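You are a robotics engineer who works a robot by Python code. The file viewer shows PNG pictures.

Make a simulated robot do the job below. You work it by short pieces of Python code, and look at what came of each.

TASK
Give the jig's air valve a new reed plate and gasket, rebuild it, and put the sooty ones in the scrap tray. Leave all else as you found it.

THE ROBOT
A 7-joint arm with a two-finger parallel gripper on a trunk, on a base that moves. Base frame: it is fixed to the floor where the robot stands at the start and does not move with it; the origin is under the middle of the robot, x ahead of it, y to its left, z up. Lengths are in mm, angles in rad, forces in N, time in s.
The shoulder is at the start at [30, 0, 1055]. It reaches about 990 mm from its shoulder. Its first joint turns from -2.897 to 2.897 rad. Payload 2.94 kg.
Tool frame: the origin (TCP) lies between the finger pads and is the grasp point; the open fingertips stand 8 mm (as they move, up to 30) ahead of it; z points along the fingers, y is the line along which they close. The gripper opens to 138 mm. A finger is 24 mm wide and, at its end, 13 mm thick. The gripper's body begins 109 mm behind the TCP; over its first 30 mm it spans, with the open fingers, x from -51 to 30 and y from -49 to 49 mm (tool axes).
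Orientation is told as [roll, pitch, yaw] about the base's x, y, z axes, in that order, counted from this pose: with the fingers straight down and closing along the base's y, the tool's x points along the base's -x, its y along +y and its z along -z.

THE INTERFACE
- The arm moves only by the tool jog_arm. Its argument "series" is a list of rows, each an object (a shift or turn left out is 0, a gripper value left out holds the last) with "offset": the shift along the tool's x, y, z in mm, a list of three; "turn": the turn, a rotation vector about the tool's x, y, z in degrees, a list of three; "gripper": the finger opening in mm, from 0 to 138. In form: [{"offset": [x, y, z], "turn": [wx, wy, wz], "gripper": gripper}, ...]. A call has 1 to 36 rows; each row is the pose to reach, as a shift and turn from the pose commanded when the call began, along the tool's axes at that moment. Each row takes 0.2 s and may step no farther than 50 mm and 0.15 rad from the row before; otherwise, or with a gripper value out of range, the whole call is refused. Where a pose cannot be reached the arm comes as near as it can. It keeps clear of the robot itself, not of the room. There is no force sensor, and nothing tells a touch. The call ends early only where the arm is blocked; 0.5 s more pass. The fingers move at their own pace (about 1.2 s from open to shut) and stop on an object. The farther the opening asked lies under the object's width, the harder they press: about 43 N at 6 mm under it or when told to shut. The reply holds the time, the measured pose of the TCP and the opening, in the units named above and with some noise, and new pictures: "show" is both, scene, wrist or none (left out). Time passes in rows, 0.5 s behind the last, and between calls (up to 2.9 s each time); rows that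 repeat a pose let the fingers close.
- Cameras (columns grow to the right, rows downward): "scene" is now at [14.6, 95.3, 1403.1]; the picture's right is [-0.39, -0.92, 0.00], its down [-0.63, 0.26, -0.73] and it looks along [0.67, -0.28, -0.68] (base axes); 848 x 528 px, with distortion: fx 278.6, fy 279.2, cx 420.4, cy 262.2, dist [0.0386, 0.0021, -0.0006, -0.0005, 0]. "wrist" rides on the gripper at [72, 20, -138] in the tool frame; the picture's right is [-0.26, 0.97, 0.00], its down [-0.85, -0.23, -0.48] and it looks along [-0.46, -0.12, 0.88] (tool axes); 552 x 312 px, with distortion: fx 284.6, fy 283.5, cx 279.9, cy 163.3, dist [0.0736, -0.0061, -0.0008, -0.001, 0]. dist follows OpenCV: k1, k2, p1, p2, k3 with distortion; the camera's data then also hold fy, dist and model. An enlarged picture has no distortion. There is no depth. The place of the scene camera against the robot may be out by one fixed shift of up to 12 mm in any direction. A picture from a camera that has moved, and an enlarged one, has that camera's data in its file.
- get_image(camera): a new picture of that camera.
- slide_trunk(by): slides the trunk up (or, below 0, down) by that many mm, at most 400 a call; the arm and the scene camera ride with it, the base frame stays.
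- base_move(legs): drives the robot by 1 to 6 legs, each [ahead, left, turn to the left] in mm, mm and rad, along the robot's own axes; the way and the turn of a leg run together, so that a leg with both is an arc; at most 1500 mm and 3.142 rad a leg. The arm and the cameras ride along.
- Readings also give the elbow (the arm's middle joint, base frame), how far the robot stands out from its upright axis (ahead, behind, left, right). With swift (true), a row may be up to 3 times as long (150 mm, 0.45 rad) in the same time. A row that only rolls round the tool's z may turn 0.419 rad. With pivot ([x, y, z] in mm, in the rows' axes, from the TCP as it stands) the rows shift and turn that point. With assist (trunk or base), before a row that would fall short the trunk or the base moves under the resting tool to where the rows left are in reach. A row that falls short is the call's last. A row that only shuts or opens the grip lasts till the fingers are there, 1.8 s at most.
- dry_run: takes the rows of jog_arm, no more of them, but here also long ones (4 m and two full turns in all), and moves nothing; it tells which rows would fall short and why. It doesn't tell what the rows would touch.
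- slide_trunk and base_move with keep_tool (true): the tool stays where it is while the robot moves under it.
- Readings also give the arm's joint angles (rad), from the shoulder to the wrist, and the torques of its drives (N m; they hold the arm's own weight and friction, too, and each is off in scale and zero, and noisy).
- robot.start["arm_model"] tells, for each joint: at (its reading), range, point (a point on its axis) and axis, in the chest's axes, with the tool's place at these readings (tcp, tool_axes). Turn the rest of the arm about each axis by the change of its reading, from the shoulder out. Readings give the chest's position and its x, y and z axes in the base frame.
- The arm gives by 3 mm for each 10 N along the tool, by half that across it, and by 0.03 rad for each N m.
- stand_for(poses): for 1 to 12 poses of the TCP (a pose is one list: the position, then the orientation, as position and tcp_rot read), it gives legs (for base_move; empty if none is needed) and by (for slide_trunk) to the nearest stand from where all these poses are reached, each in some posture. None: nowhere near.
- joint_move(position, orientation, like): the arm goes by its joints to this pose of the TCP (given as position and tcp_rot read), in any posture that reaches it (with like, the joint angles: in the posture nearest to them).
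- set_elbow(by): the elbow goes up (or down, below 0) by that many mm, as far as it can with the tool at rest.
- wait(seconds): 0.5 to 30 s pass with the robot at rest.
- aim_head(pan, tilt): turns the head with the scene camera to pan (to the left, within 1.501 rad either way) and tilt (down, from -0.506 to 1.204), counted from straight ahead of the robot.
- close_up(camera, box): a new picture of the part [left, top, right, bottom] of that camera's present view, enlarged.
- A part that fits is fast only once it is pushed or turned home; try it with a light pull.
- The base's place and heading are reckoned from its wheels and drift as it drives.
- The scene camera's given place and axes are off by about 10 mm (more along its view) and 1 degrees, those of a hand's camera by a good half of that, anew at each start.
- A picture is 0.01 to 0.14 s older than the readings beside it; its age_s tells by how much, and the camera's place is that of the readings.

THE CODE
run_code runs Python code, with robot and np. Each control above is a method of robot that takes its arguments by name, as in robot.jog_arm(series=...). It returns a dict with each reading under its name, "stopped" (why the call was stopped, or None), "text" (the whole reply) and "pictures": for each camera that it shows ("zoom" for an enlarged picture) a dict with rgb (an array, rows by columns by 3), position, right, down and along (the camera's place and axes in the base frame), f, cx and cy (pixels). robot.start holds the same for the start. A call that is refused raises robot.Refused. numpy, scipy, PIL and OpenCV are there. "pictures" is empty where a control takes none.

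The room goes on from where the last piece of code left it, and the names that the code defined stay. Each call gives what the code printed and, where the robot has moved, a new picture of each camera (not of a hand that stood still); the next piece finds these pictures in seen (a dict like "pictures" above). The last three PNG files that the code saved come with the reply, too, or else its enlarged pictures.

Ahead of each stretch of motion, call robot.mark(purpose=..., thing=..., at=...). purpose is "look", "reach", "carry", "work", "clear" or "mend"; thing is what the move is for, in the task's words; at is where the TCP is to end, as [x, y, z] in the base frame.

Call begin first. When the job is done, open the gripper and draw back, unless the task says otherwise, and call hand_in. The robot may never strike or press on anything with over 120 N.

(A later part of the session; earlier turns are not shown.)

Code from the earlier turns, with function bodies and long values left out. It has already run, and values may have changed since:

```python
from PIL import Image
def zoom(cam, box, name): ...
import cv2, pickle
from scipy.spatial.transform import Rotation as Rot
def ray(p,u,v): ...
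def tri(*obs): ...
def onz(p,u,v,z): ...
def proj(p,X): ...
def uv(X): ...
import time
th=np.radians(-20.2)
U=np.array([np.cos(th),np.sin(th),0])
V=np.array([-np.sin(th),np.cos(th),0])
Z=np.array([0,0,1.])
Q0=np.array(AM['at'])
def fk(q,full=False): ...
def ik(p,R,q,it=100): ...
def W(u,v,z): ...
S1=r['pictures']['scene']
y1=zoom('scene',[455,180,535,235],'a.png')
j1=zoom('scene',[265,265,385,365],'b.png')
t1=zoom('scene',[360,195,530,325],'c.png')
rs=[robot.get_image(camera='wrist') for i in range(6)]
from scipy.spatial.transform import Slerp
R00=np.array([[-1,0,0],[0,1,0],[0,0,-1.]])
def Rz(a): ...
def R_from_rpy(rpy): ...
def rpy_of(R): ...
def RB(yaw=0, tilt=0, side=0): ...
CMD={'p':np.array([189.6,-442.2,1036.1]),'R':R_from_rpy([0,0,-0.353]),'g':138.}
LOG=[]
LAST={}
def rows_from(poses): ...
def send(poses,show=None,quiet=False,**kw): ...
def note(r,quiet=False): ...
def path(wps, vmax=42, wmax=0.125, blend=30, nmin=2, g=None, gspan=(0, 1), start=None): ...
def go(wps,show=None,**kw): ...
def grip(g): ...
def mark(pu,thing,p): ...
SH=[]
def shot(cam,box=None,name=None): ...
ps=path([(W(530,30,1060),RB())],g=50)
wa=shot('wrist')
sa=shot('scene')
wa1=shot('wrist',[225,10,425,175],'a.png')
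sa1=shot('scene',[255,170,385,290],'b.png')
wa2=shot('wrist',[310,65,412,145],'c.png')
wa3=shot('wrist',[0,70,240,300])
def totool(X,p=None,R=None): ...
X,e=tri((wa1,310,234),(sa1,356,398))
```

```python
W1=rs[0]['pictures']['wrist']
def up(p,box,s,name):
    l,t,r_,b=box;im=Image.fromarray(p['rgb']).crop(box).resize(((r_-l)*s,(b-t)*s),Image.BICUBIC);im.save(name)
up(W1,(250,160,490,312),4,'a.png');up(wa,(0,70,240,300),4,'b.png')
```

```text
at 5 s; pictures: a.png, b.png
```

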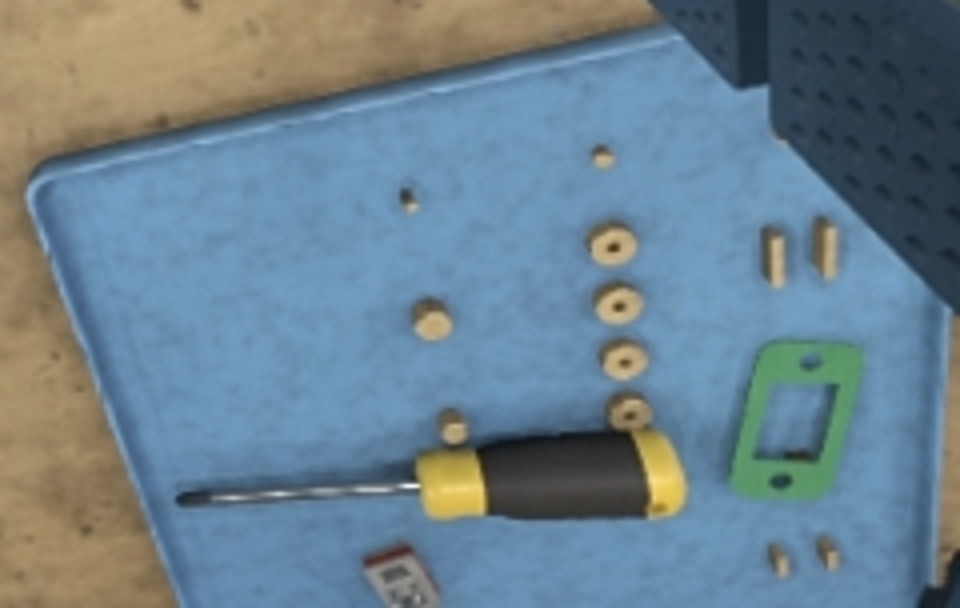

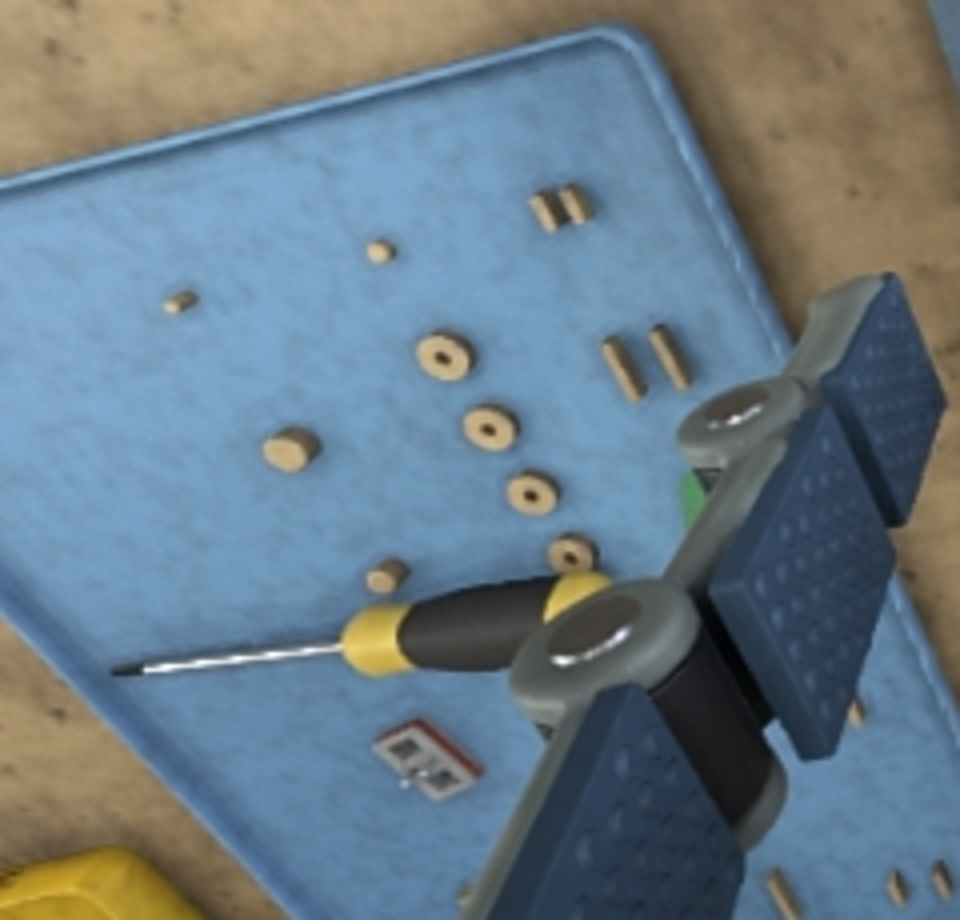

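```python
def A_(u,v): return (W1,250+(u+.5)/4-.5,160+(v+.5)/4-.5)
def B_(u,v): return (wa,(u+.5)/4-.5,70+(v+.5)/4-.5)
for n,a,b,c in [('ring1',A_(613,246),B_(443,357),(401,348)),('ring2',A_(619,305),B_(489,430),(382,318)),('ring3',A_(624,361),B_(531,495),(364,290)),('ring4',A_(629,413),B_(571,557),(347,263)),('bigpeg',A_(432,323),B_(286,453),(480,298)),('smallpeg',A_(602,157),B_(379,251),(428,393)),('tip',A_(178,499),B_(111,672),(574,197))]:
    X,e=tri(a,b);print(n,uv(X),e,proj(t1,X)-np.array(c))
```

```text
ring1 [ 576.41 -225.92  838.83] [0.39, 0.39] [10.59 18.79]
ring2 [ 606.8  -226.01  838.81] [0.01, 0.01] [10.3  18.41]
ring3 [ 636.62 -226.22  838.65] [0.21, 0.21] [10.5  18.22]
ring4 [ 666.89 -226.3   838.08] [0.05, 0.05] [10.14 18.47]
bigpeg [ 596.19 -296.15  840.95] [0.02, 0.02] [10.08 18.23]
smallpeg [ 536.32 -225.98  836.5 ] [0.31, 0.31] [10.68 18.75]
tip [ 667.76 -415.41  841.32] [0.46, 0.46] [ 7.62 15.09]
at 5 s; pictures: none, as the robot has not moved
```

```python
for n,a,z in [('hose top',(wa2,288,249),949),('screwL',(wa2,228,87),899),('jigFR',(wa1,99,104),841),('jigFL',(wa1,405,18),841),('jigBR',(wa1,163,307),841)]:
    print(n,uv(onz(*a,z)))
mark('reach','black hose',W(572,103,950))
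r=go([(W(572,103,1005),RB())],g=40)
wb=shot('wrist');wb1=shot('wrist',[205,50,355,165],'a.png');sb1=shot('scene',[265,225,365,335],'b.png')
```

```text
hose top [571.79 100.54 949.  ]
screwL [544.83 100.86 899.  ]
jigFR [500.23 -19.74 841.  ]
jigFL [501.54 167.85 841.  ]
jigBR [650.33 -22.88 841.  ]
t 6.4 cmd [ 572.  103. 1005.] err [ 0.25 -0.92 -0.2 ] rot err [-0.12  0.17 -0.08] gap 40.4 
  q [-0.64  0.28 -0.3   1.72  0.09  1.15  0.31] tq [  0.49 -13.18  -0.5   -6.26   0.01   0.     0.  ] elbow [ 255.35   -3.01 1392.7 ] trunk [-275.0, 179.0]
at 6 s; pictures: scene, wrist, a.png, b.png
```

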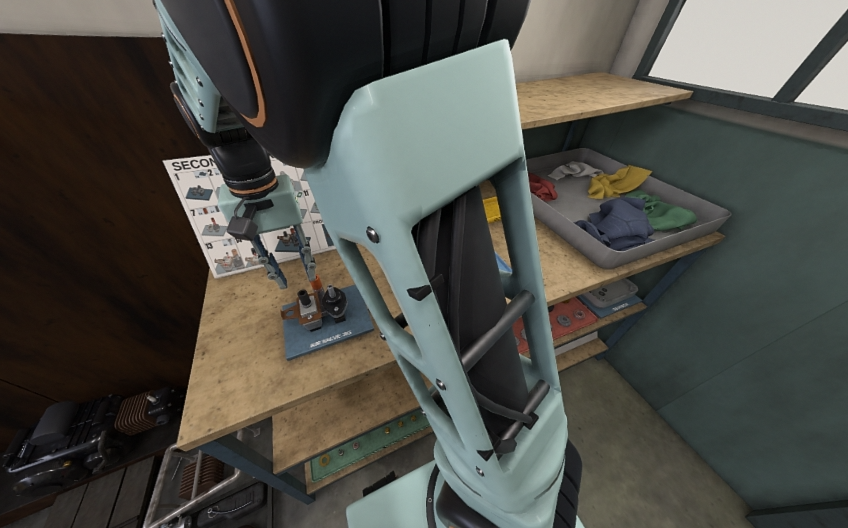

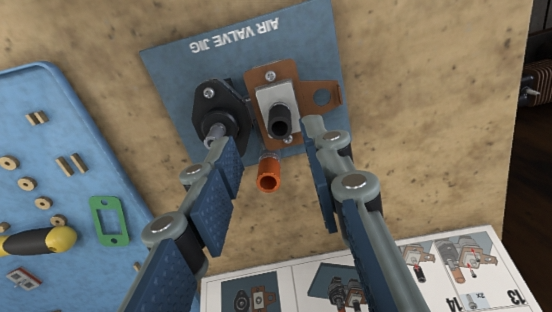

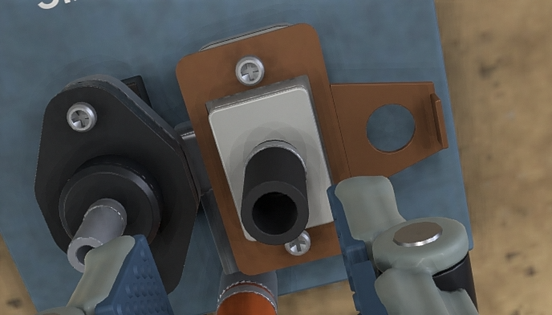

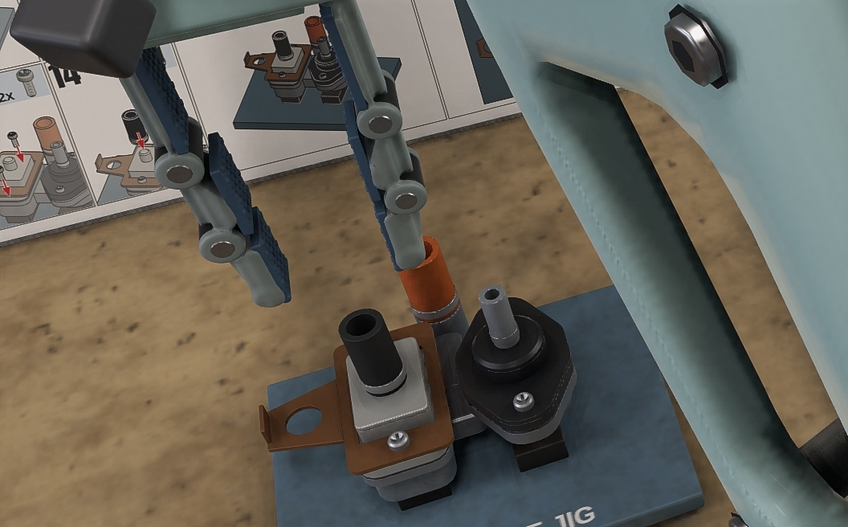

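```python
def pano(cam,box=None,scale=3.0):
    Wd,Hd=(552,312) if cam=='wrist' else (848,528)
    l,t,r_,b=box or (0,0,Wd,Hd)
    tw,thh=Wd/scale,Hd/scale
    nx=max(1,int(np.ceil((r_-l-tw)/(tw*0.85)))+1);ny=max(1,int(np.ceil((b-t-thh)/(thh*0.85)))+1)
    xs=np.linspace(l,r_-tw,nx) if nx>1 else [(l+r_-tw)/2];ys=np.linspace(t,b-thh,ny) if ny>1 else [(t+b-thh)/2]
    tiles=[]
    for y in ys:
        for x in xs:
            x=min(max(x,0),Wd-tw);y=min(max(y,0),Hd-thh)
            tiles.append(robot.close_up(camera=cam,box=[int(round(x)),int(round(y)),int(round(x+tw)),int(round(y+thh))])['pictures']['zoom'])
    f=float(np.median([q['f'] for q in tiles]))
    x0=min(-q['cx']/q['f'] for q in tiles);x1=max((q['rgb'].shape[1]-q['cx'])/q['f'] for q in tiles)
    y0=min(-q['cy']/q['f'] for q in tiles);y1=max((q['rgb'].shape[0]-q['cy'])/q['f'] for q in tiles)
    w,h=int((x1-x0)*f),int((y1-y0)*f);cx,cy=-x0*f,-y0*f
    acc=np.zeros((h,w,3),np.float32);ws=np.zeros((h,w),np.float32)
    for q in tiles:
        s=f/q['f'];M=np.array([[s,0,cx-s*q['cx']],[0,s,cy-s*q['cy']]])
        hh,ww=q['rgb'].shape[:2];wt=np.outer(np.clip(np.minimum(np.arange(hh),hh-1-np.arange(hh))-1,0,30),np.clip(np.minimum(np.arange(ww),ww-1-np.arange(ww))-1,0,30)).astype(np.float32)
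        wt=cv2.warpAffine(wt,M,(w,h));acc+=cv2.warpAffine(q['rgb'].astype(np.float32),M,(w,h),flags=cv2.INTER_CUBIC,borderMode=cv2.BORDER_REPLICATE)*wt[...,None];ws+=wt
    p={k:tiles[0][k] for k in('position','right','down','along')};p.update(f=f,cx=cx,cy=cy,rgb=np.clip(acc/np.maximum(ws,1e-6)[...,None],0,255).astype(np.uint8))
    p['cam']=cam;p['cp']=CMD['p'].copy();p['cR']=CMD['R'].copy();p['log']=len(LOG)-1;SH.append(p);p['id']=len(SH)-1
    return p
def projN(p,X):
    d=np.asarray(X,float)-p['position'];z=d@p['along'];z=np.where(z<1,np.nan,z)
    x,y=d@p['right']/z,d@p['down']/z
    if p.get('dist') is not None:
        k1,k2,p1,p2,k3=p['dist'];r2=x*x+y*y;s=1+k1*r2+k2*r2*r2+k3*r2**3;s=np.where(r2>4,np.nan,s)
        x,y=x*s+2*p1*x*y+p2*(r2+2*x*x),y*s+p1*(r2+2*y*y)+2*p2*x*y
    return np.stack([p['cx']+p['f']*x,p['cy']+p.get('fy',p['f'])*y],-1)
def rect(p,u0,u1,v0,v1,z,res):
    # top view: up = +u, left = +v
    us=u1-np.arange(int((u1-u0)/res)+1)*res;vs=v1-np.arange(int((v1-v0)/res)+1)*res
    X=us[:,None,None]*U+vs[None,:,None]*V+z*Z
    m=np.nan_to_num(projN(p,X),nan=-1e4).astype(np.float32)
    return cv2.remap(p['rgb'],m[...,0],m[...,1],cv2.INTER_CUBIC)
def top(p,u0,u1,v0,v1,z,res,name=None,step=10,lines=False):
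    im=rect(p,u0,u1,v0,v1,z,res).copy()
    us=np.arange(np.ceil(u0/step)*step,u1+.01,step);vs=np.arange(np.ceil(v0/step)*step,v1+.01,step)
    for u in us:
        y=int(round((u1-u)/res));cv2.putText(im,'%g'%u,(2,y+4),0,0.42,(255,255,0),1,cv2.LINE_AA)
        for v in vs: cv2.drawMarker(im,(int(round((v1-v)/res)),y),(0,255,255),cv2.MARKER_CROSS,5,1)
    for v in vs: cv2.putText(im,'%g'%v,(int(round((v1-v)/res))-14,12),0,0.42,(255,255,0),1,cv2.LINE_AA)
    if name: Image.fromarray(im).save(name)
    return im
t0=time.time();Pb=pano('wrist');print(time.time()-t0,Pb['rgb'].shape,Pb['f'])
Image.fromarray(Pb['rgb']).save('a.png')
wb2=pano('wrist',[225,50,350,160],6);Image.fromarray(wb2['rgb']).save('b.png')
for n,a,b in [('hose top',(wa2,288,249),(wb1,274.5,213)),('grey top',(wa2,60,299),(wb1,86,255)),('screwL',(wa2,228,87),(wb1,249.5,70)),('screwR',(wa2,24,141),(wb1,81.5,117)),('hole',(wa2,380,153),(wb1,391,128))]:
    X,e=tri(a,b);print(n,uv(X),e)
```

```text
12.780434608459473 (938, 1625, 3) 868.35
hose top [574.31 100.9  946.13] [1.12, 1.12]
grey top [574.72  45.24 941.19] [0.83, 0.83]
screwL [545.68 100.7  898.46] [0.72, 0.72]
screwR [546.04  45.06 896.96] [0.63, 0.63]
hole [576.01 139.25 894.12] [0.69, 0.69]
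at 6 s; pictures: a.png, b.png
```

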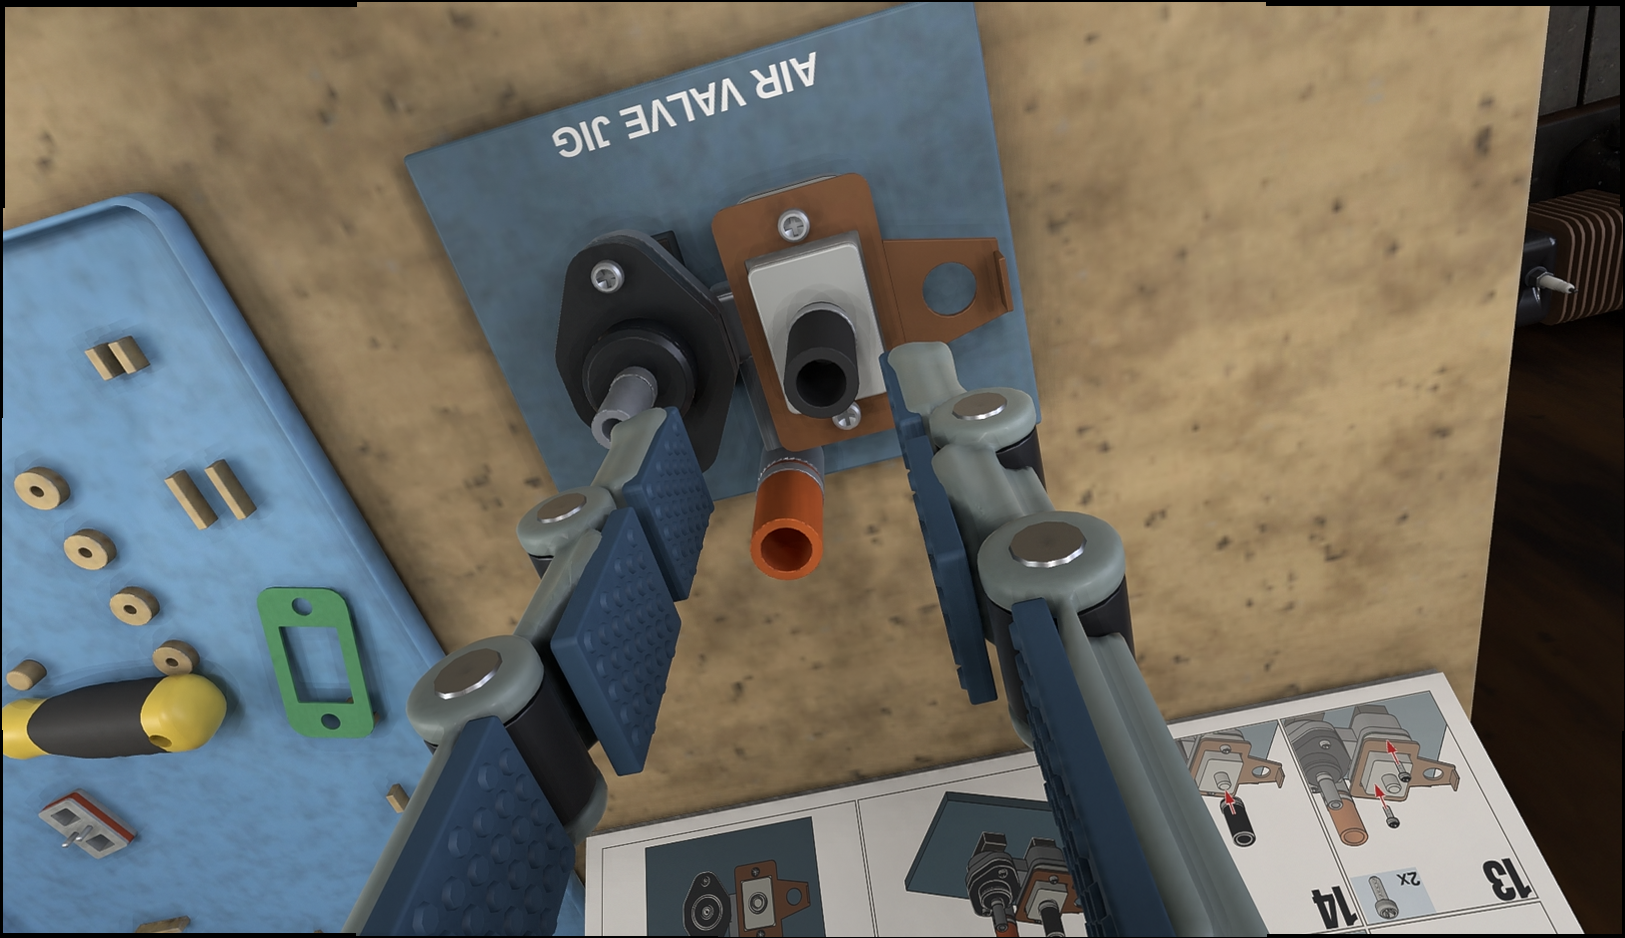

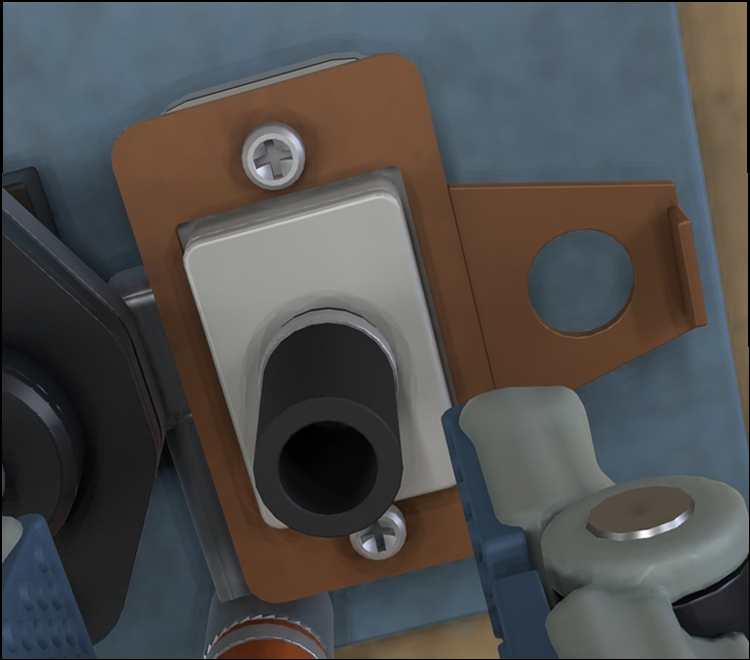

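```python
fr=pano('wrist',[175,125,262,268],5);Image.fromarray(fr['rgb']).save('a.png')
fl=pano('wrist',[292,105,385,245],5);Image.fromarray(fl['rgb']).save('b.png')
# nominal mount from the readings
Ms=[]
for p in [wa,wb]:
    L=LOG[p['log']];Rc=np.array([p['right'],p['down'],p['along']]).T
    print(L['Rm'].T@(p['position']-L['pm']),'\n',np.round(L['Rm'].T@Rc,4).tolist())
    print(L['R'].T@(p['position']-L['p']),'\n',np.round(L['R'].T@Rc,4).tolist())
```

```text
[  72.44   20.92 -139.14] 
 [[-0.261, -0.8496, -0.4582], [0.9654, -0.2296, -0.1241], [0.0003, -0.4747, 0.8801]]
[  72.88   21.83 -138.4 ] 
 [[-0.2624, -0.8493, -0.4581], [0.965, -0.2299, -0.1265], [0.0022, -0.4752, 0.8799]]
[  71.91   19.16 -139.91] 
 [[-0.2613, -0.8485, -0.4603], [0.9651, -0.2301, -0.124], [-0.0008, -0.4767, 0.8791]]
[  71.35   18.76 -139.8 ] 
 [[-0.2627, -0.8491, -0.4583], [0.9648, -0.2299, -0.1273], [0.0026, -0.4757, 0.8796]]
at 6 s; pictures: a.png, b.png
```

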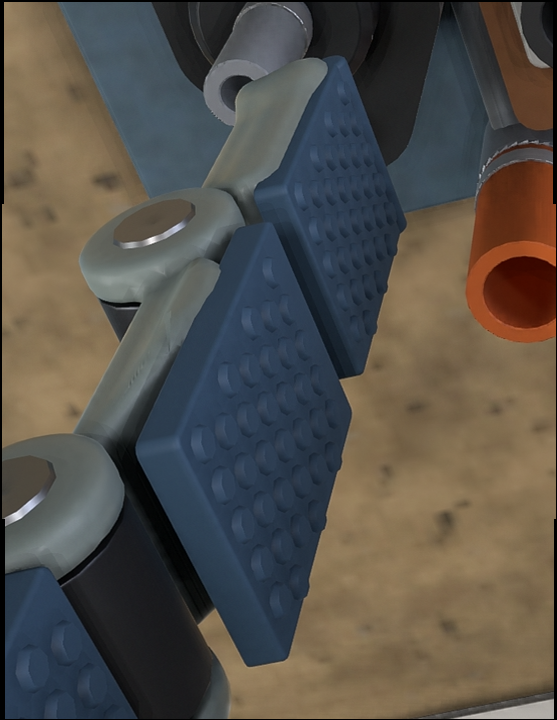

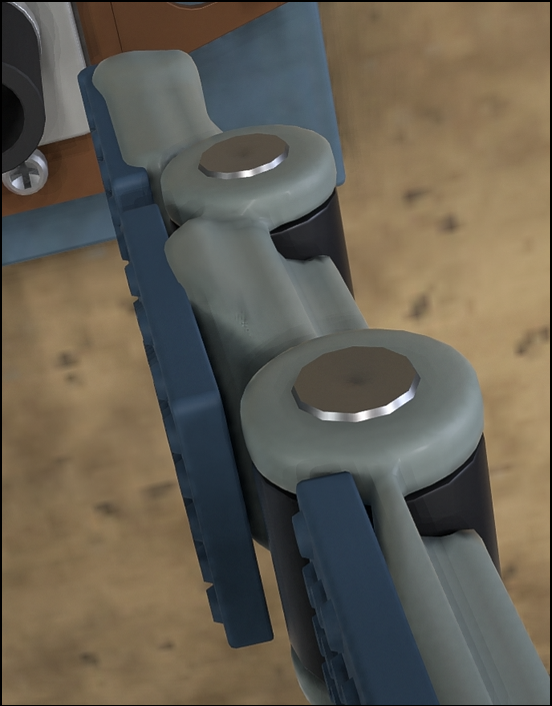

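```python
tN=np.array([72,20,-138.]);a_=-tN/np.linalg.norm(tN);r_=np.cross(a_,[0,0,1.]);r_/=np.linalg.norm(r_)
if r_[1]<0:r_=-r_
RN=np.array([r_,np.cross(a_,r_),a_]).T;print(np.round(RN,4).tolist())
MOUNT={'t':tN.copy(),'R':RN.copy()}
def intool(p):
    q=dict(p);q['position']=MOUNT['t'];q['right'],q['down'],q['along']=MOUNT['R'].T;return q
def onplane(p,u,v,n,c):
    o,d=ray(p,u,v);n=np.array(n,float);return o+d*(c-o@n)/(d@n)
for n,u,v in [('d near tip',343,57),('d far tip',405,222),('d near base',287,190),('d far base',364,375),('m near tip',272,224),('m far tip',352,412),('m near base',178,441),('m far base',288,659)]:
    print(n,onplane(intool(fr),u,v,[0,1,0],-20.7))
for n,p,u,v in [('R knuckle1',fr,154,222),('L knuckle1',fl,244,155),('L knuckle2',fl,356,381),('R knuckle2',Pb,468,672),('L d near tip',fl,80,70),('L d near base',fl,110,180),('L m near base',fl,168,410)]:
    print(n,[onplane(intool(p),u,v,[1,0,0],x) for x in (12,14,16)])
```

```text
[[-0.2676, -0.8473, -0.4588], [0.9635, -0.2354, -0.1274], [0.0, -0.4762, 0.8794]]
d near tip [ 21.28 -20.7    2.9 ]
d far tip [  0.78 -20.7    2.21]
d near base [ 22.02 -20.7  -28.24]
d far base [  2.04 -20.7  -28.75]
m near tip [ 22.25 -20.7  -34.61]
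m far tip [  2.63 -20.7  -35.15]
m near base [ 23.18 -20.7  -64.41]
m far base [  3.48 -20.7  -64.75]
R knuckle1 [array([ 12.  , -43.96,  -5.87]), array([ 14.  , -41.83, -10.28]), array([ 16.  , -39.69, -14.68])]
L knuckle1 [array([12.  , 29.95, -7.25]), array([ 14.  ,  29.62, -11.6 ]), array([ 16.  ,  29.29, -15.96])]
L knuckle2 [array([ 12.  ,  31.25, -49.96]), array([ 14.  ,  30.88, -52.9 ]), array([ 16.  ,  30.5 , -55.83])]
R knuckle2 [array([ 12.  , -44.81, -49.32]), array([ 14.  , -42.65, -52.28]), array([ 16.  , -40.49, -55.23])]
L d near tip [array([12.  , 15.45, 28.52]), array([14.  , 15.61, 22.97]), array([16.  , 15.76, 17.42])]
L d near base [array([12.  , 16.54, -5.21]), array([14.  , 16.65, -9.64]), array([ 16.  ,  16.77, -14.06])]
L m near base [array([ 12.  ,  17.57, -48.17]), array([ 14.  ,  17.65, -51.17]), array([ 16.  ,  17.74, -54.16])]
at 6 s; pictures: none, as the robot has not moved
```

```python
from scipy.optimize import least_squares
from scipy.sparse import lil_matrix
# station = one resting pose of the arm; index into LOG (-1: after the base move)
LOG.append(dict(p=np.array([189.6,-442.2,1036.1]),R=R_from_rpy([0,0,-0.353]),pm=np.array([189.6,-442.2,1036.1]),Rm=R_from_rpy([-0.001,0,-0.353]),gap=138,q=Q0,t=1.6))
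LOG.insert(0,LOG.pop())
for p in SH: p['log']+=1
for p,c in [(W1,'wrist'),(S1,'scene'),(j1,'scene'),(t1,'scene'),(y1,'scene')]:
    p['cam']=c;p['log']=0;SH.append(p);p['id']=len(SH)-1
for p in [S1,sa,sa1,sb1]: print(p['position'],p['along'].tolist(),p['right'].tolist())
Sb=pano('scene',[180,240,400,440],4)
CAL={'mt':np.zeros(3),'mr':np.zeros(3),'st':np.zeros(3),'sr':np.zeros(3),'pose':{},'zt':829.}
def toolpose(k):
    L=LOG[k];d=CAL['pose'].get(k)
    if d is None: d=np.r_[(L['pm']-L['p'])*0.6,Rot.from_matrix(L['Rm']@L['R'].T).as_rotvec()*0.8]
    return L['p']+d[:3],Rot.from_rotvec(d[3:]).as_matrix()@L['R']
def cal(p):
    q=dict(p)
    if p['cam']=='wrist':
        tp,tR=toolpose(p['log']);Rc=tR@MOUNT['R'];q['position']=tp+tR@MOUNT['t']
    else:
        Rc=Rot.from_rotvec(CAL['sr']).as_matrix()@np.array([p['right'],p['down'],p['along']]).T;q['position']=p['position']+CAL['st']
    q['right'],q['down'],q['along']=Rc.T
    return q
RN=Rot.from_matrix(np.array([[-0.2612,-0.849,-0.4593],[0.9653,-0.2298,-0.124],[0,-0.4757,0.8796]])).as_matrix();MOUNT['R']=RN.copy()
BOX=(440,900,-760,360);RES=0.5
def woodmap(p):
    im=rect(cal(p),*BOX,CAL['zt'],RES);hsv=cv2.cvtColor(cv2.GaussianBlur(im,(0,0),2),cv2.COLOR_RGB2HSV)
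    m=((hsv[...,0]>=13)&(hsv[...,0]<=22)&(hsv[...,1]>55)&(hsv[...,1]<165)&(hsv[...,2]>35)).astype(np.uint8)
    m=cv2.morphologyEx(m,cv2.MORPH_CLOSE,np.ones((7,7),np.uint8));m=cv2.erode(m,np.ones((9,9),np.uint8))
    g=np.log(cv2.cvtColor(im,cv2.COLOR_RGB2GRAY).astype(np.float32)+10);g=cv2.GaussianBlur(g,(0,0),1.2)-cv2.GaussianBlur(g,(0,0),7)
    return g,m,im
ims=[woodmap(p) for p in (Pb,wa,Sb,t1)]
Image.fromarray(np.vstack([cv2.resize(i[2]*(0.4+0.6*i[1][...,None]),None,fx=.4,fy=.4,interpolation=cv2.INTER_AREA).astype(np.uint8) for i in ims])).save('a.png')
```

```text
[ 129.   -20.7 1403.1] [0.5344, -0.4977, -0.6832] [-0.6816, -0.7318, 0.0]
[ 129.3  -20.9 1402.8] [0.5341, -0.4981, -0.6831] [-0.6819, -0.7314, 0.0001]
[ 129.3  -20.9 1402.8] [0.5341, -0.4981, -0.6831] [-0.6819, -0.7314, 0.0001]
[ 129.3  -21.  1402.8] [0.5341, -0.4981, -0.6831] [-0.6819, -0.7314, 0.0001]
at 6 s; pictures: a.png
```

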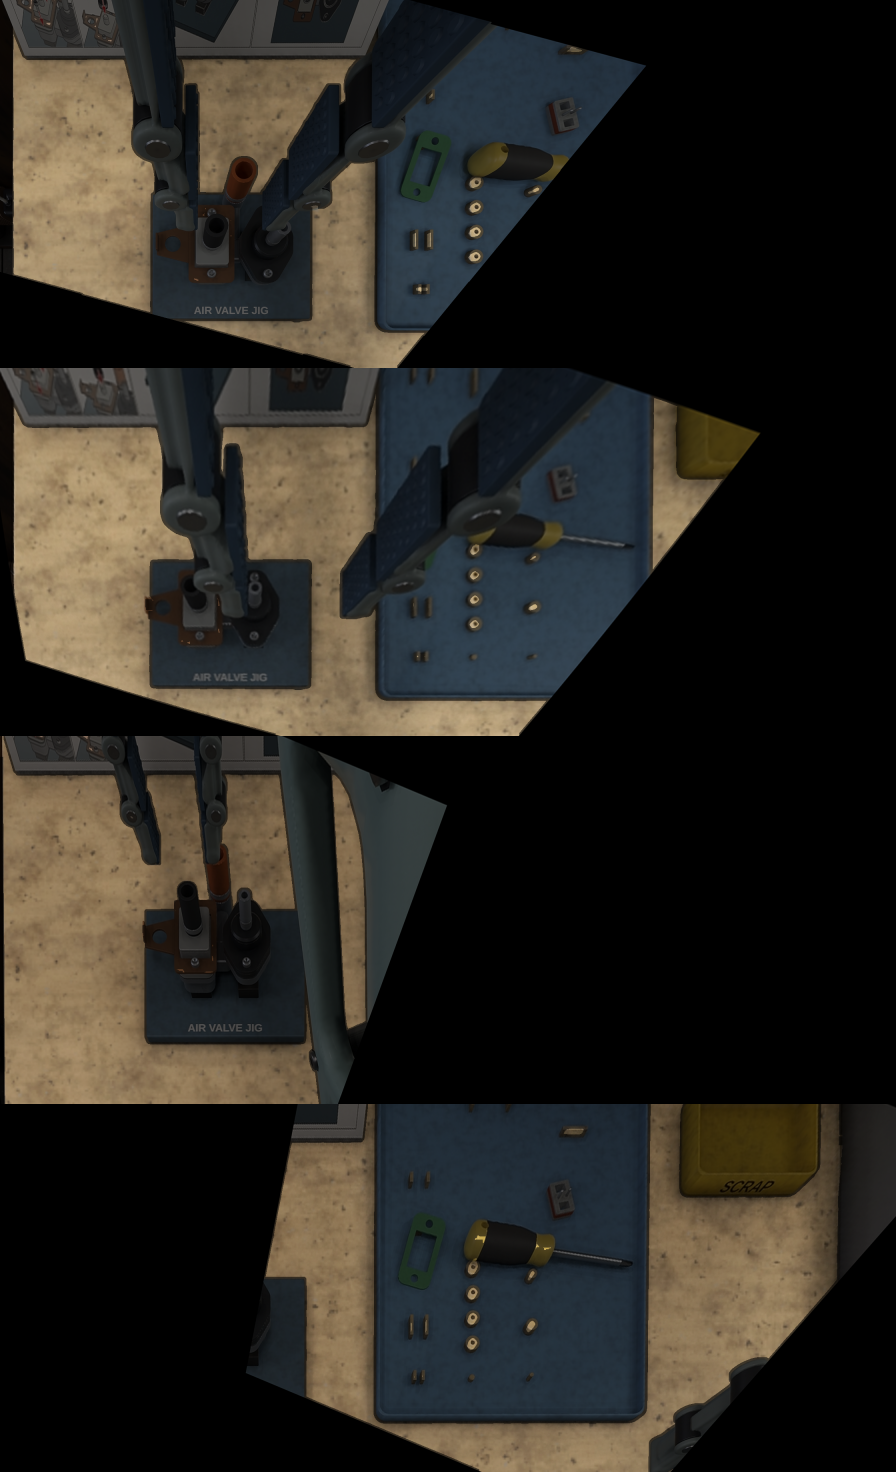

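```python
FEAT=[]   # dict(tpl, obs={shot id:(u,v)})
HP=22
def pix2w(x,y): return (BOX[1]-y*RES)*U+(BOX[3]-x*RES)*V+CAL['zt']*Z
def w2pix(X): return np.array([(BOX[3]-X@V)/RES,(BOX[1]-X@U)/RES])
def track(p,search=16,new=True):
    g,m,im=woodmap(p);c=cal(p);ok=cv2.erode(m,np.ones((2*HP-7,2*HP-7),np.uint8),borderValue=0);H_,W_=g.shape;found=[]
    for F in FEAT:
        if p['id'] in F['obs']: continue
        x,y=np.round(w2pix(F['X'])).astype(int);s=search
        if not(HP+s<=x<W_-HP-s and HP+s<=y<H_-HP-s) or not ok[y-s:y+s+1,x-s:x+s+1].any(): continue
        cc=cv2.matchTemplate(g[y-HP-s:y+HP+s+1,x-HP-s:x+HP+s+1],F['tpl'],cv2.TM_CCOEFF_NORMED)
        j,i=np.unravel_index(cc.argmax(),cc.shape)
        if cc[j,i]<0.72 or not(0<i<2*s and 0<j<2*s) or not ok[y+j-s,x+i-s]: continue
        dx=(cc[j,i-1]-cc[j,i+1])/(2*(cc[j,i-1]-2*cc[j,i]+cc[j,i+1]));dy=(cc[j-1,i]-cc[j+1,i])/(2*(cc[j-1,i]-2*cc[j,i]+cc[j+1,i]))
        found.append((F,w2pix(F['X']),np.array([x+i-s+dx,y+j-s+dy])))
    n=0
    if len(found)>=6:
        Hm,inl=cv2.findHomography(np.array([f[1] for f in found]),np.array([f[2] for f in found]),cv2.RANSAC,2.5)
        for f,k in zip(found,inl.ravel()):
            if k: f[0]['obs'][p['id']]=projN(c,pix2w(*f[2]));n+=1
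    nn=0
    if new:
        ok2=ok.copy();ok2[:HP+1]=0;ok2[-HP-1:]=0;ok2[:,:HP+1]=0;ok2[:,-HP-1:]=0
        for F in FEAT: cv2.circle(ok2,tuple(np.round(w2pix(F['X'])).astype(int).tolist()),26,0,-1)
        pts=cv2.goodFeaturesToTrack(g,300,0.08,26,mask=ok2,blockSize=15)
        for x,y in ([] if pts is None else pts[:,0].astype(int)):
            X=pix2w(x,y);FEAT.append(dict(X=X,tpl=g[y-HP:y+HP+1,x-HP:x+HP+1].copy(),obs={p['id']:projN(c,X)}));nn+=1
    return n,nn
for p in [Pb,wa,Sb,t1,j1,y1,wa1,wa3,W1]: print(p['id'],track(p,search=45,new=p is not W1 and p is not wa1))
PTS={}
def addpt(n,*obs): PTS.setdefault(n,{}).update({p['id']:np.array([u,v],float) for p,u,v in obs})
addpt('hose',(wa2,288,249),(wb2,328.5,467),(sb1,362,325))
addpt('screwF',(wa2,228,87),(wb2,273.5,159),(sb1,398,437.5))
addpt('screwR',(wa2,24,141),(wb1,81.5,117),(sb1,523,399))
addpt('hole',(wa2,380,153),(wb2,580.5,283))
addpt('ring1',A_(613,246),B_(443,357),(t1,401,348),(Pb,37,491));addpt('ring2',A_(619,305),B_(489,430),(t1,382,318),(Pb,86,552))
addpt('ring3',A_(624,361),B_(531,495),(t1,364,290),(Pb,130,609));addpt('ring4',A_(629,413),B_(571,557),(t1,347,263),(Pb,171,661))
addpt('bigpeg',A_(432,323),B_(286,453),(t1,480,298))
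# finger marks: (shot,u,v,name,side)
FM=[(fr,154,222,'k1',-1),(fl,244,155,'k1',1),(fl,356,381,'k2',1),(Pb,468,672,'k2',-1),
    (sb1,223,247,'k1',1),(sb1,406,199,'k1',-1),(sb1,179,173,'k2',1),(sb1,380,123,'k2',-1),
    (sa1,356,398,'k1',1),(sa1,561,344,'k1',-1),(sa1,322,317,'k2',1),(sa1,546,263,'k2',-1),(wa2,206,266,'k1',1)]
PADS=[(fr,343,57,1),(fr,405,222,-1),(fr,287,190,1),(fr,364,375,-1),(fr,272,224,1),(fr,352,412,-1),(fr,178,441,1),(fr,288,659,-1)]
FP=dict(kx=14.,k1y=16.5,k2y=17.,k1z=-10.,k2z=-52.,dz=-0.1,pw=12.,py=0.5)
def raysN(c,px):
    px=np.asarray(px,float)
    if c.get('dist') is not None:
        K=np.array([[c['f'],0,c['cx']],[0,c.get('fy',c['f']),c['cy']],[0,0,1.]]);xy=cv2.undistortPoints(px[:,None,:],K,np.array(c['dist'],float))[:,0]
    else: xy=(px-[c['cx'],c['cy']])/c['f']
    return np.c_[xy,np.ones(len(xy))]
def BA(verbose=True,free=None,fixcal=False):
    feats=[F for F in FEAT if len(F['obs'])>=2];byimg={}
    for i,F in enumerate(feats):
        for s,px in F['obs'].items(): byimg.setdefault(s,[]).append((i,px))
    byimg={s:(np.array([a for a,b in l]),raysN(SH[s],[b for a,b in l])) for s,l in byimg.items()}
    pobs={n:{s:raysN(SH[s],[px])[0] for s,px in o.items()} for n,o in PTS.items() if len(o)>=2}
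    ids=set(byimg)|{s for o in pobs.values() for s in o}|{f[0]['id'] for f in FM}
    st=sorted({SH[s]['log'] for s in ids if SH[s]['cam']=='wrist'}|{f[0]['log'] for f in FM})
    if free is not None: st=[k for k in st if k in free]
    keys=list(FP)
    for k in st:
        if k not in CAL['pose']:
            tp,tR=toolpose(k);CAL['pose'][k]=np.r_[tp-LOG[k]['p'],Rot.from_matrix(tR@LOG[k]['R'].T).as_rotvec()]
    g0=np.r_[CAL['mt'],CAL['mr']*300,CAL['st'],CAL['sr']*300,CAL['zt'],[FP[k] for k in keys]]
    sc=np.array([1,1,1,300,300,300.]);x0=np.concatenate(([] if fixcal else [g0])+[CAL['pose'][k]*sc for k in st])
    def setx(x):
        if fixcal: x=np.r_[g0,x]
        CAL['mt'],CAL['mr'],CAL['st'],CAL['sr'],CAL['zt']=x[0:3].copy(),x[3:6]/300,x[6:9].copy(),x[9:12]/300,x[12]
        MOUNT['t']=tN+CAL['mt'];MOUNT['R']=Rot.from_rotvec(CAL['mr']).as_matrix()@RN
        for i,k in enumerate(keys): FP[k]=x[13+i]
        for i,k in enumerate(st): CAL['pose'][k]=x[13+len(keys)+6*i:19+len(keys)+6*i]/sc
    info={}
    def sig(s): return 0.5/SH[s]['f']+ (0.0005 if SH[s]['cam']=='wrist' else 0.0003)
    def res(x):
        setx(x);C={}
        for s in ids:
            c=cal(SH[s]);C[s]=(c['position'],np.array([c['right'],c['down'],c['along']]).T)
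        def rp(s,X,d):
            q=(X-C[s][0])@C[s][1];return ((q[...,:2]/q[...,2:]-d[...,:2])/sig(s)).ravel()
        acc=np.zeros((len(feats),3));ws=np.zeros(len(feats));out={}
        for s,(ix,d) in byimg.items():
            D=d@C[s][1].T;t=(CAL['zt']-C[s][0][2])/D[:,2];w=1/(sig(s)*t)**2;acc[ix]+=(C[s][0]+D*t[:,None])*w[:,None];ws[ix]+=w
        X=acc/ws[:,None];info['X']=X
        for s,(ix,d) in byimg.items(): out['img%d'%s]=rp(s,X[ix],d)
        for n,o in pobs.items():
            A=np.zeros((3,3));b=np.zeros(3)
            for s,d in o.items():
                D=C[s][1]@d;D/=np.linalg.norm(D);M=(np.eye(3)-np.outer(D,D))*(1 if SH[s]['cam']=='wrist' else 0.3);A+=M;b+=M@C[s][0]
            P=np.linalg.solve(A,b);info[n]=P;out[n]=np.concatenate([rp(s,P,d) for s,d in o.items()])*0.7
        e=[]
        for p,u,v,n,sd in FM:
            gap=LOG[p['log']]['gap'];tp,tR=toolpose(p['log'])
            P=tp+tR@np.array([FP['kx'],sd*(gap/2+FP[n+'y']),FP[n+'z']+FP['dz']*(gap-40)]);e.append(rp(p['id'],P,raysN(p,[(u,v)])[0])*0.7)
        out['knuckle']=np.concatenate(e)
        out['pads']=np.array([(onplane(intool(p),u,v,[0,1,0],-LOG[p['log']]['gap']/2-FP['py'])[0]-sx*FP['pw'])/0.6 for p,u,v,sx in PADS])
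        out['prior']=np.r_[CAL['mt']/6,CAL['mr']/0.012,CAL['st']/12,CAL['sr']/0.02,(FP['pw']-11.7)/0.3,(FP['py']-0.5)/0.5,(FP['dz']+0.1)/0.1]
        e=[]
        for k in st:
            L=LOG[k];d=CAL['pose'][k]
            e+= [d[:3]/1.0,d[3:]/0.005,(d[:3]-(L['pm']-L['p']))/0.5,(d[3:]-Rot.from_matrix(L['Rm']@L['R'].T).as_rotvec())/0.0012]
        out['pose']=np.concatenate(e);info['out']=out
        return np.concatenate(list(out.values()))
    so=least_squares(res,x0,loss='soft_l1',f_scale=2,max_nfev=25,diff_step=None,x_scale=1.0);res(so.x)
    for F,X in zip(feats,info['X']): F['X']=X
    for F in FEAT:
        if len(F['obs'])==1:
            s,px=next(iter(F['obs'].items()));F['X']=onz(cal(SH[s]),*px,CAL['zt'])
    if verbose:
        sd=np.sqrt(np.diag(np.linalg.pinv(so.jac.T@so.jac)))
        print('mount',MOUNT['t'],'+-',sd[:3],np.degrees(CAL['mr']),'scene',CAL['st'],np.degrees(CAL['sr']),'table %.2f +- %.2f'%(CAL['zt'],sd[min(12,len(sd)-1)]))
        print({k:round(float(v),2) for k,v in FP.items()})
        print({k:round(float(np.sqrt(np.mean(v**2))),2) for k,v in info['out'].items()})
        for k in st[-6:]: print(' pose',k,uv(CAL['pose'][k][:3]),np.degrees(CAL['pose'][k][3:]))
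        for n in pobs: print(' ',n,uv(info[n]))
    return info
inf=BA()
```

```text
10 (0, 53)
0 (36, 57)
19 (43, 48)
17 (17, 62)
16 (32, 34)
18 (14, 42)
2 (19, 0)
5 (25, 40)
14 (28, 0)
mount [  67.05   23.74 -139.15] +- [0.82 0.23 5.43] [-0.27  0.24 -0.1 ] scene [ 4.13 -0.82 -5.05] [ 0.38  0.7  -0.03] table 827.77 +- 5.48
{'kx': 11.72, 'k1y': 13.88, 'k2y': 14.87, 'k1z': -16.95, 'k2z': -57.03, 'dz': -0.01, 'pw': 11.48, 'py': 0.62}
{'img10': 0.11, 'img0': 0.22, 'img19': 0.15, 'img16': 0.2, 'img17': 0.24, 'img5': 0.24, 'img2': 0.34, 'img14': 0.12, 'img18': 0.18, 'hose': 1.08, 'screwF': 0.51, 'screwR': 0.41, 'hole': 0.21, 'ring1': 0.47, 'ring2': 0.44, 'ring3': 0.35, 'ring4': 0.44, 'bigpeg': 0.46, 'knuckle': 0.45, 'pads': 1.76, 'prior': 0.49, 'pose': 0.4}
 pose 0 [ 0.   -0.11  0.2 ] [-0.05 -0.01 -0.04]
 pose 1 [-0.26  0.7  -1.03] [-0.08  0.01 -0.07]
 pose 2 [ 0.08 -0.92  0.1 ] [-0.1   0.18 -0.06]
  hose [580.29 106.09 941.01]
  screwF [550.66 105.94 894.96]
  screwR [550.63  49.94 894.32]
  hole [580.42 144.67 892.4 ]
  ring1 [ 581.51 -220.37  837.08]
  ring2 [ 611.76 -220.39  836.91]
  ring3 [ 641.59 -220.57  836.77]
  ring4 [ 671.45 -220.63  836.47]
  bigpeg [ 601.28 -290.58  838.93]
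at 6 s; pictures: none, as the robot has not moved
```

```python
for n,u,v in [('d near tip',343,57),('d far tip',405,222),('d near base',287,190),('d far base',364,375),('m near tip',272,224),('m far tip',352,412),('m near base',178,441),('m far base',288,659)]:
    print(n,onplane(intool(fr),u,v,[0,1,0],-20.8))
print(onplane(intool(fl),80,70,[1,0,0],11.5),onplane(intool(fl),135,50,[1,0,0],10))
top(cal(wb2),535,630,70,170,891.5,0.125,'a.png')
sb2=pano('scene',[272,270,360,340],6);Image.fromarray(sb2['rgb']).save('b.png')
c=cal(wb2)
print('hose OD',np.linalg.norm(onz(c,254,467,941)-onz(c,403,467,941)),'ID',np.linalg.norm(onz(c,279,467,941)-onz(c,377,467,941)))
```

```text
d near tip [ 10.29 -20.8   19.97]
d far tip [-13.13 -20.8   19.97]
d near base [ 11.2  -20.8  -15.61]
d far base [-11.54 -20.8  -15.56]
m near tip [ 11.47 -20.8  -22.84]
m far tip [-10.83 -20.8  -22.88]
m near base [ 12.57 -20.8  -56.56]
m far base [ -9.73 -20.8  -56.51]
[11.5  20.74 17.18] [10.   27.46 23.41]
hose OD 18.793567387486867 ID 12.360867114452338
at 6 s; pictures: a.png, b.png
```

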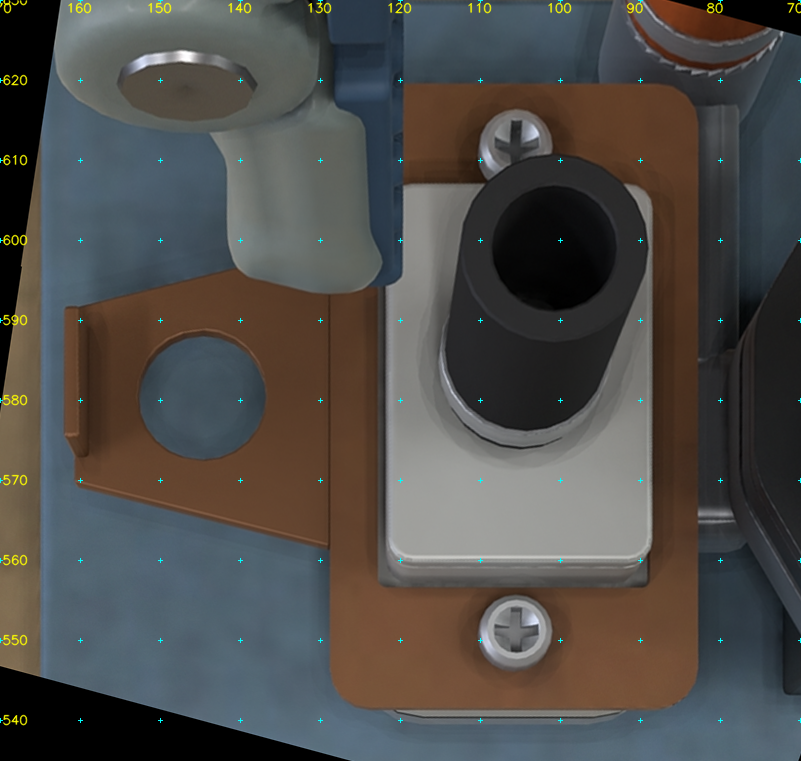

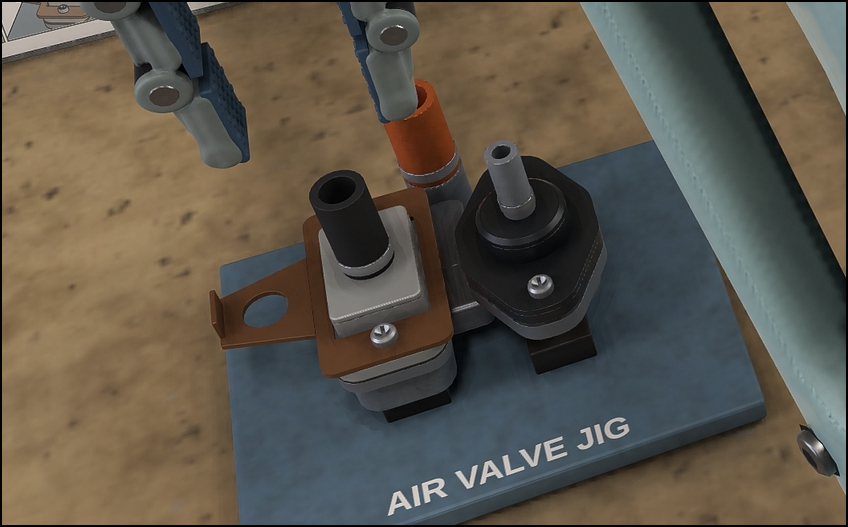

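```python
import inspect
HOSE=W(580.3,106.6,938)
mark('reach','black hose',HOSE)
ps=path([(W(579.5,106.2,975),RB()),(HOSE,RB())],g=31,vmax=25,blend=15)
ps+= [(HOSE,RB(),10)]
r=send(ps)
Pc=pano('wrist');Image.fromarray(Pc['rgb']).save('a.png')
sc1=pano('scene',[272,260,360,340],6);Image.fromarray(sc1['rgb']).save('b.png')
```

```text
t 8.3 cmd [580.3 106.6 938. ] err [0.98 0.18 0.8 ] rot err [ 0.22 -0.08  0.03] gap 19.3 
  q [-0.61  0.38 -0.28  1.79  0.13  0.98  0.28] tq [  0.96 -13.98  -1.53  -5.43  -0.48   0.27  -0.01] elbow [ 285.96   16.88 1376.7 ] trunk [-275.0, 179.0]
at 8 s; pictures: scene, wrist, a.png, b.png
```

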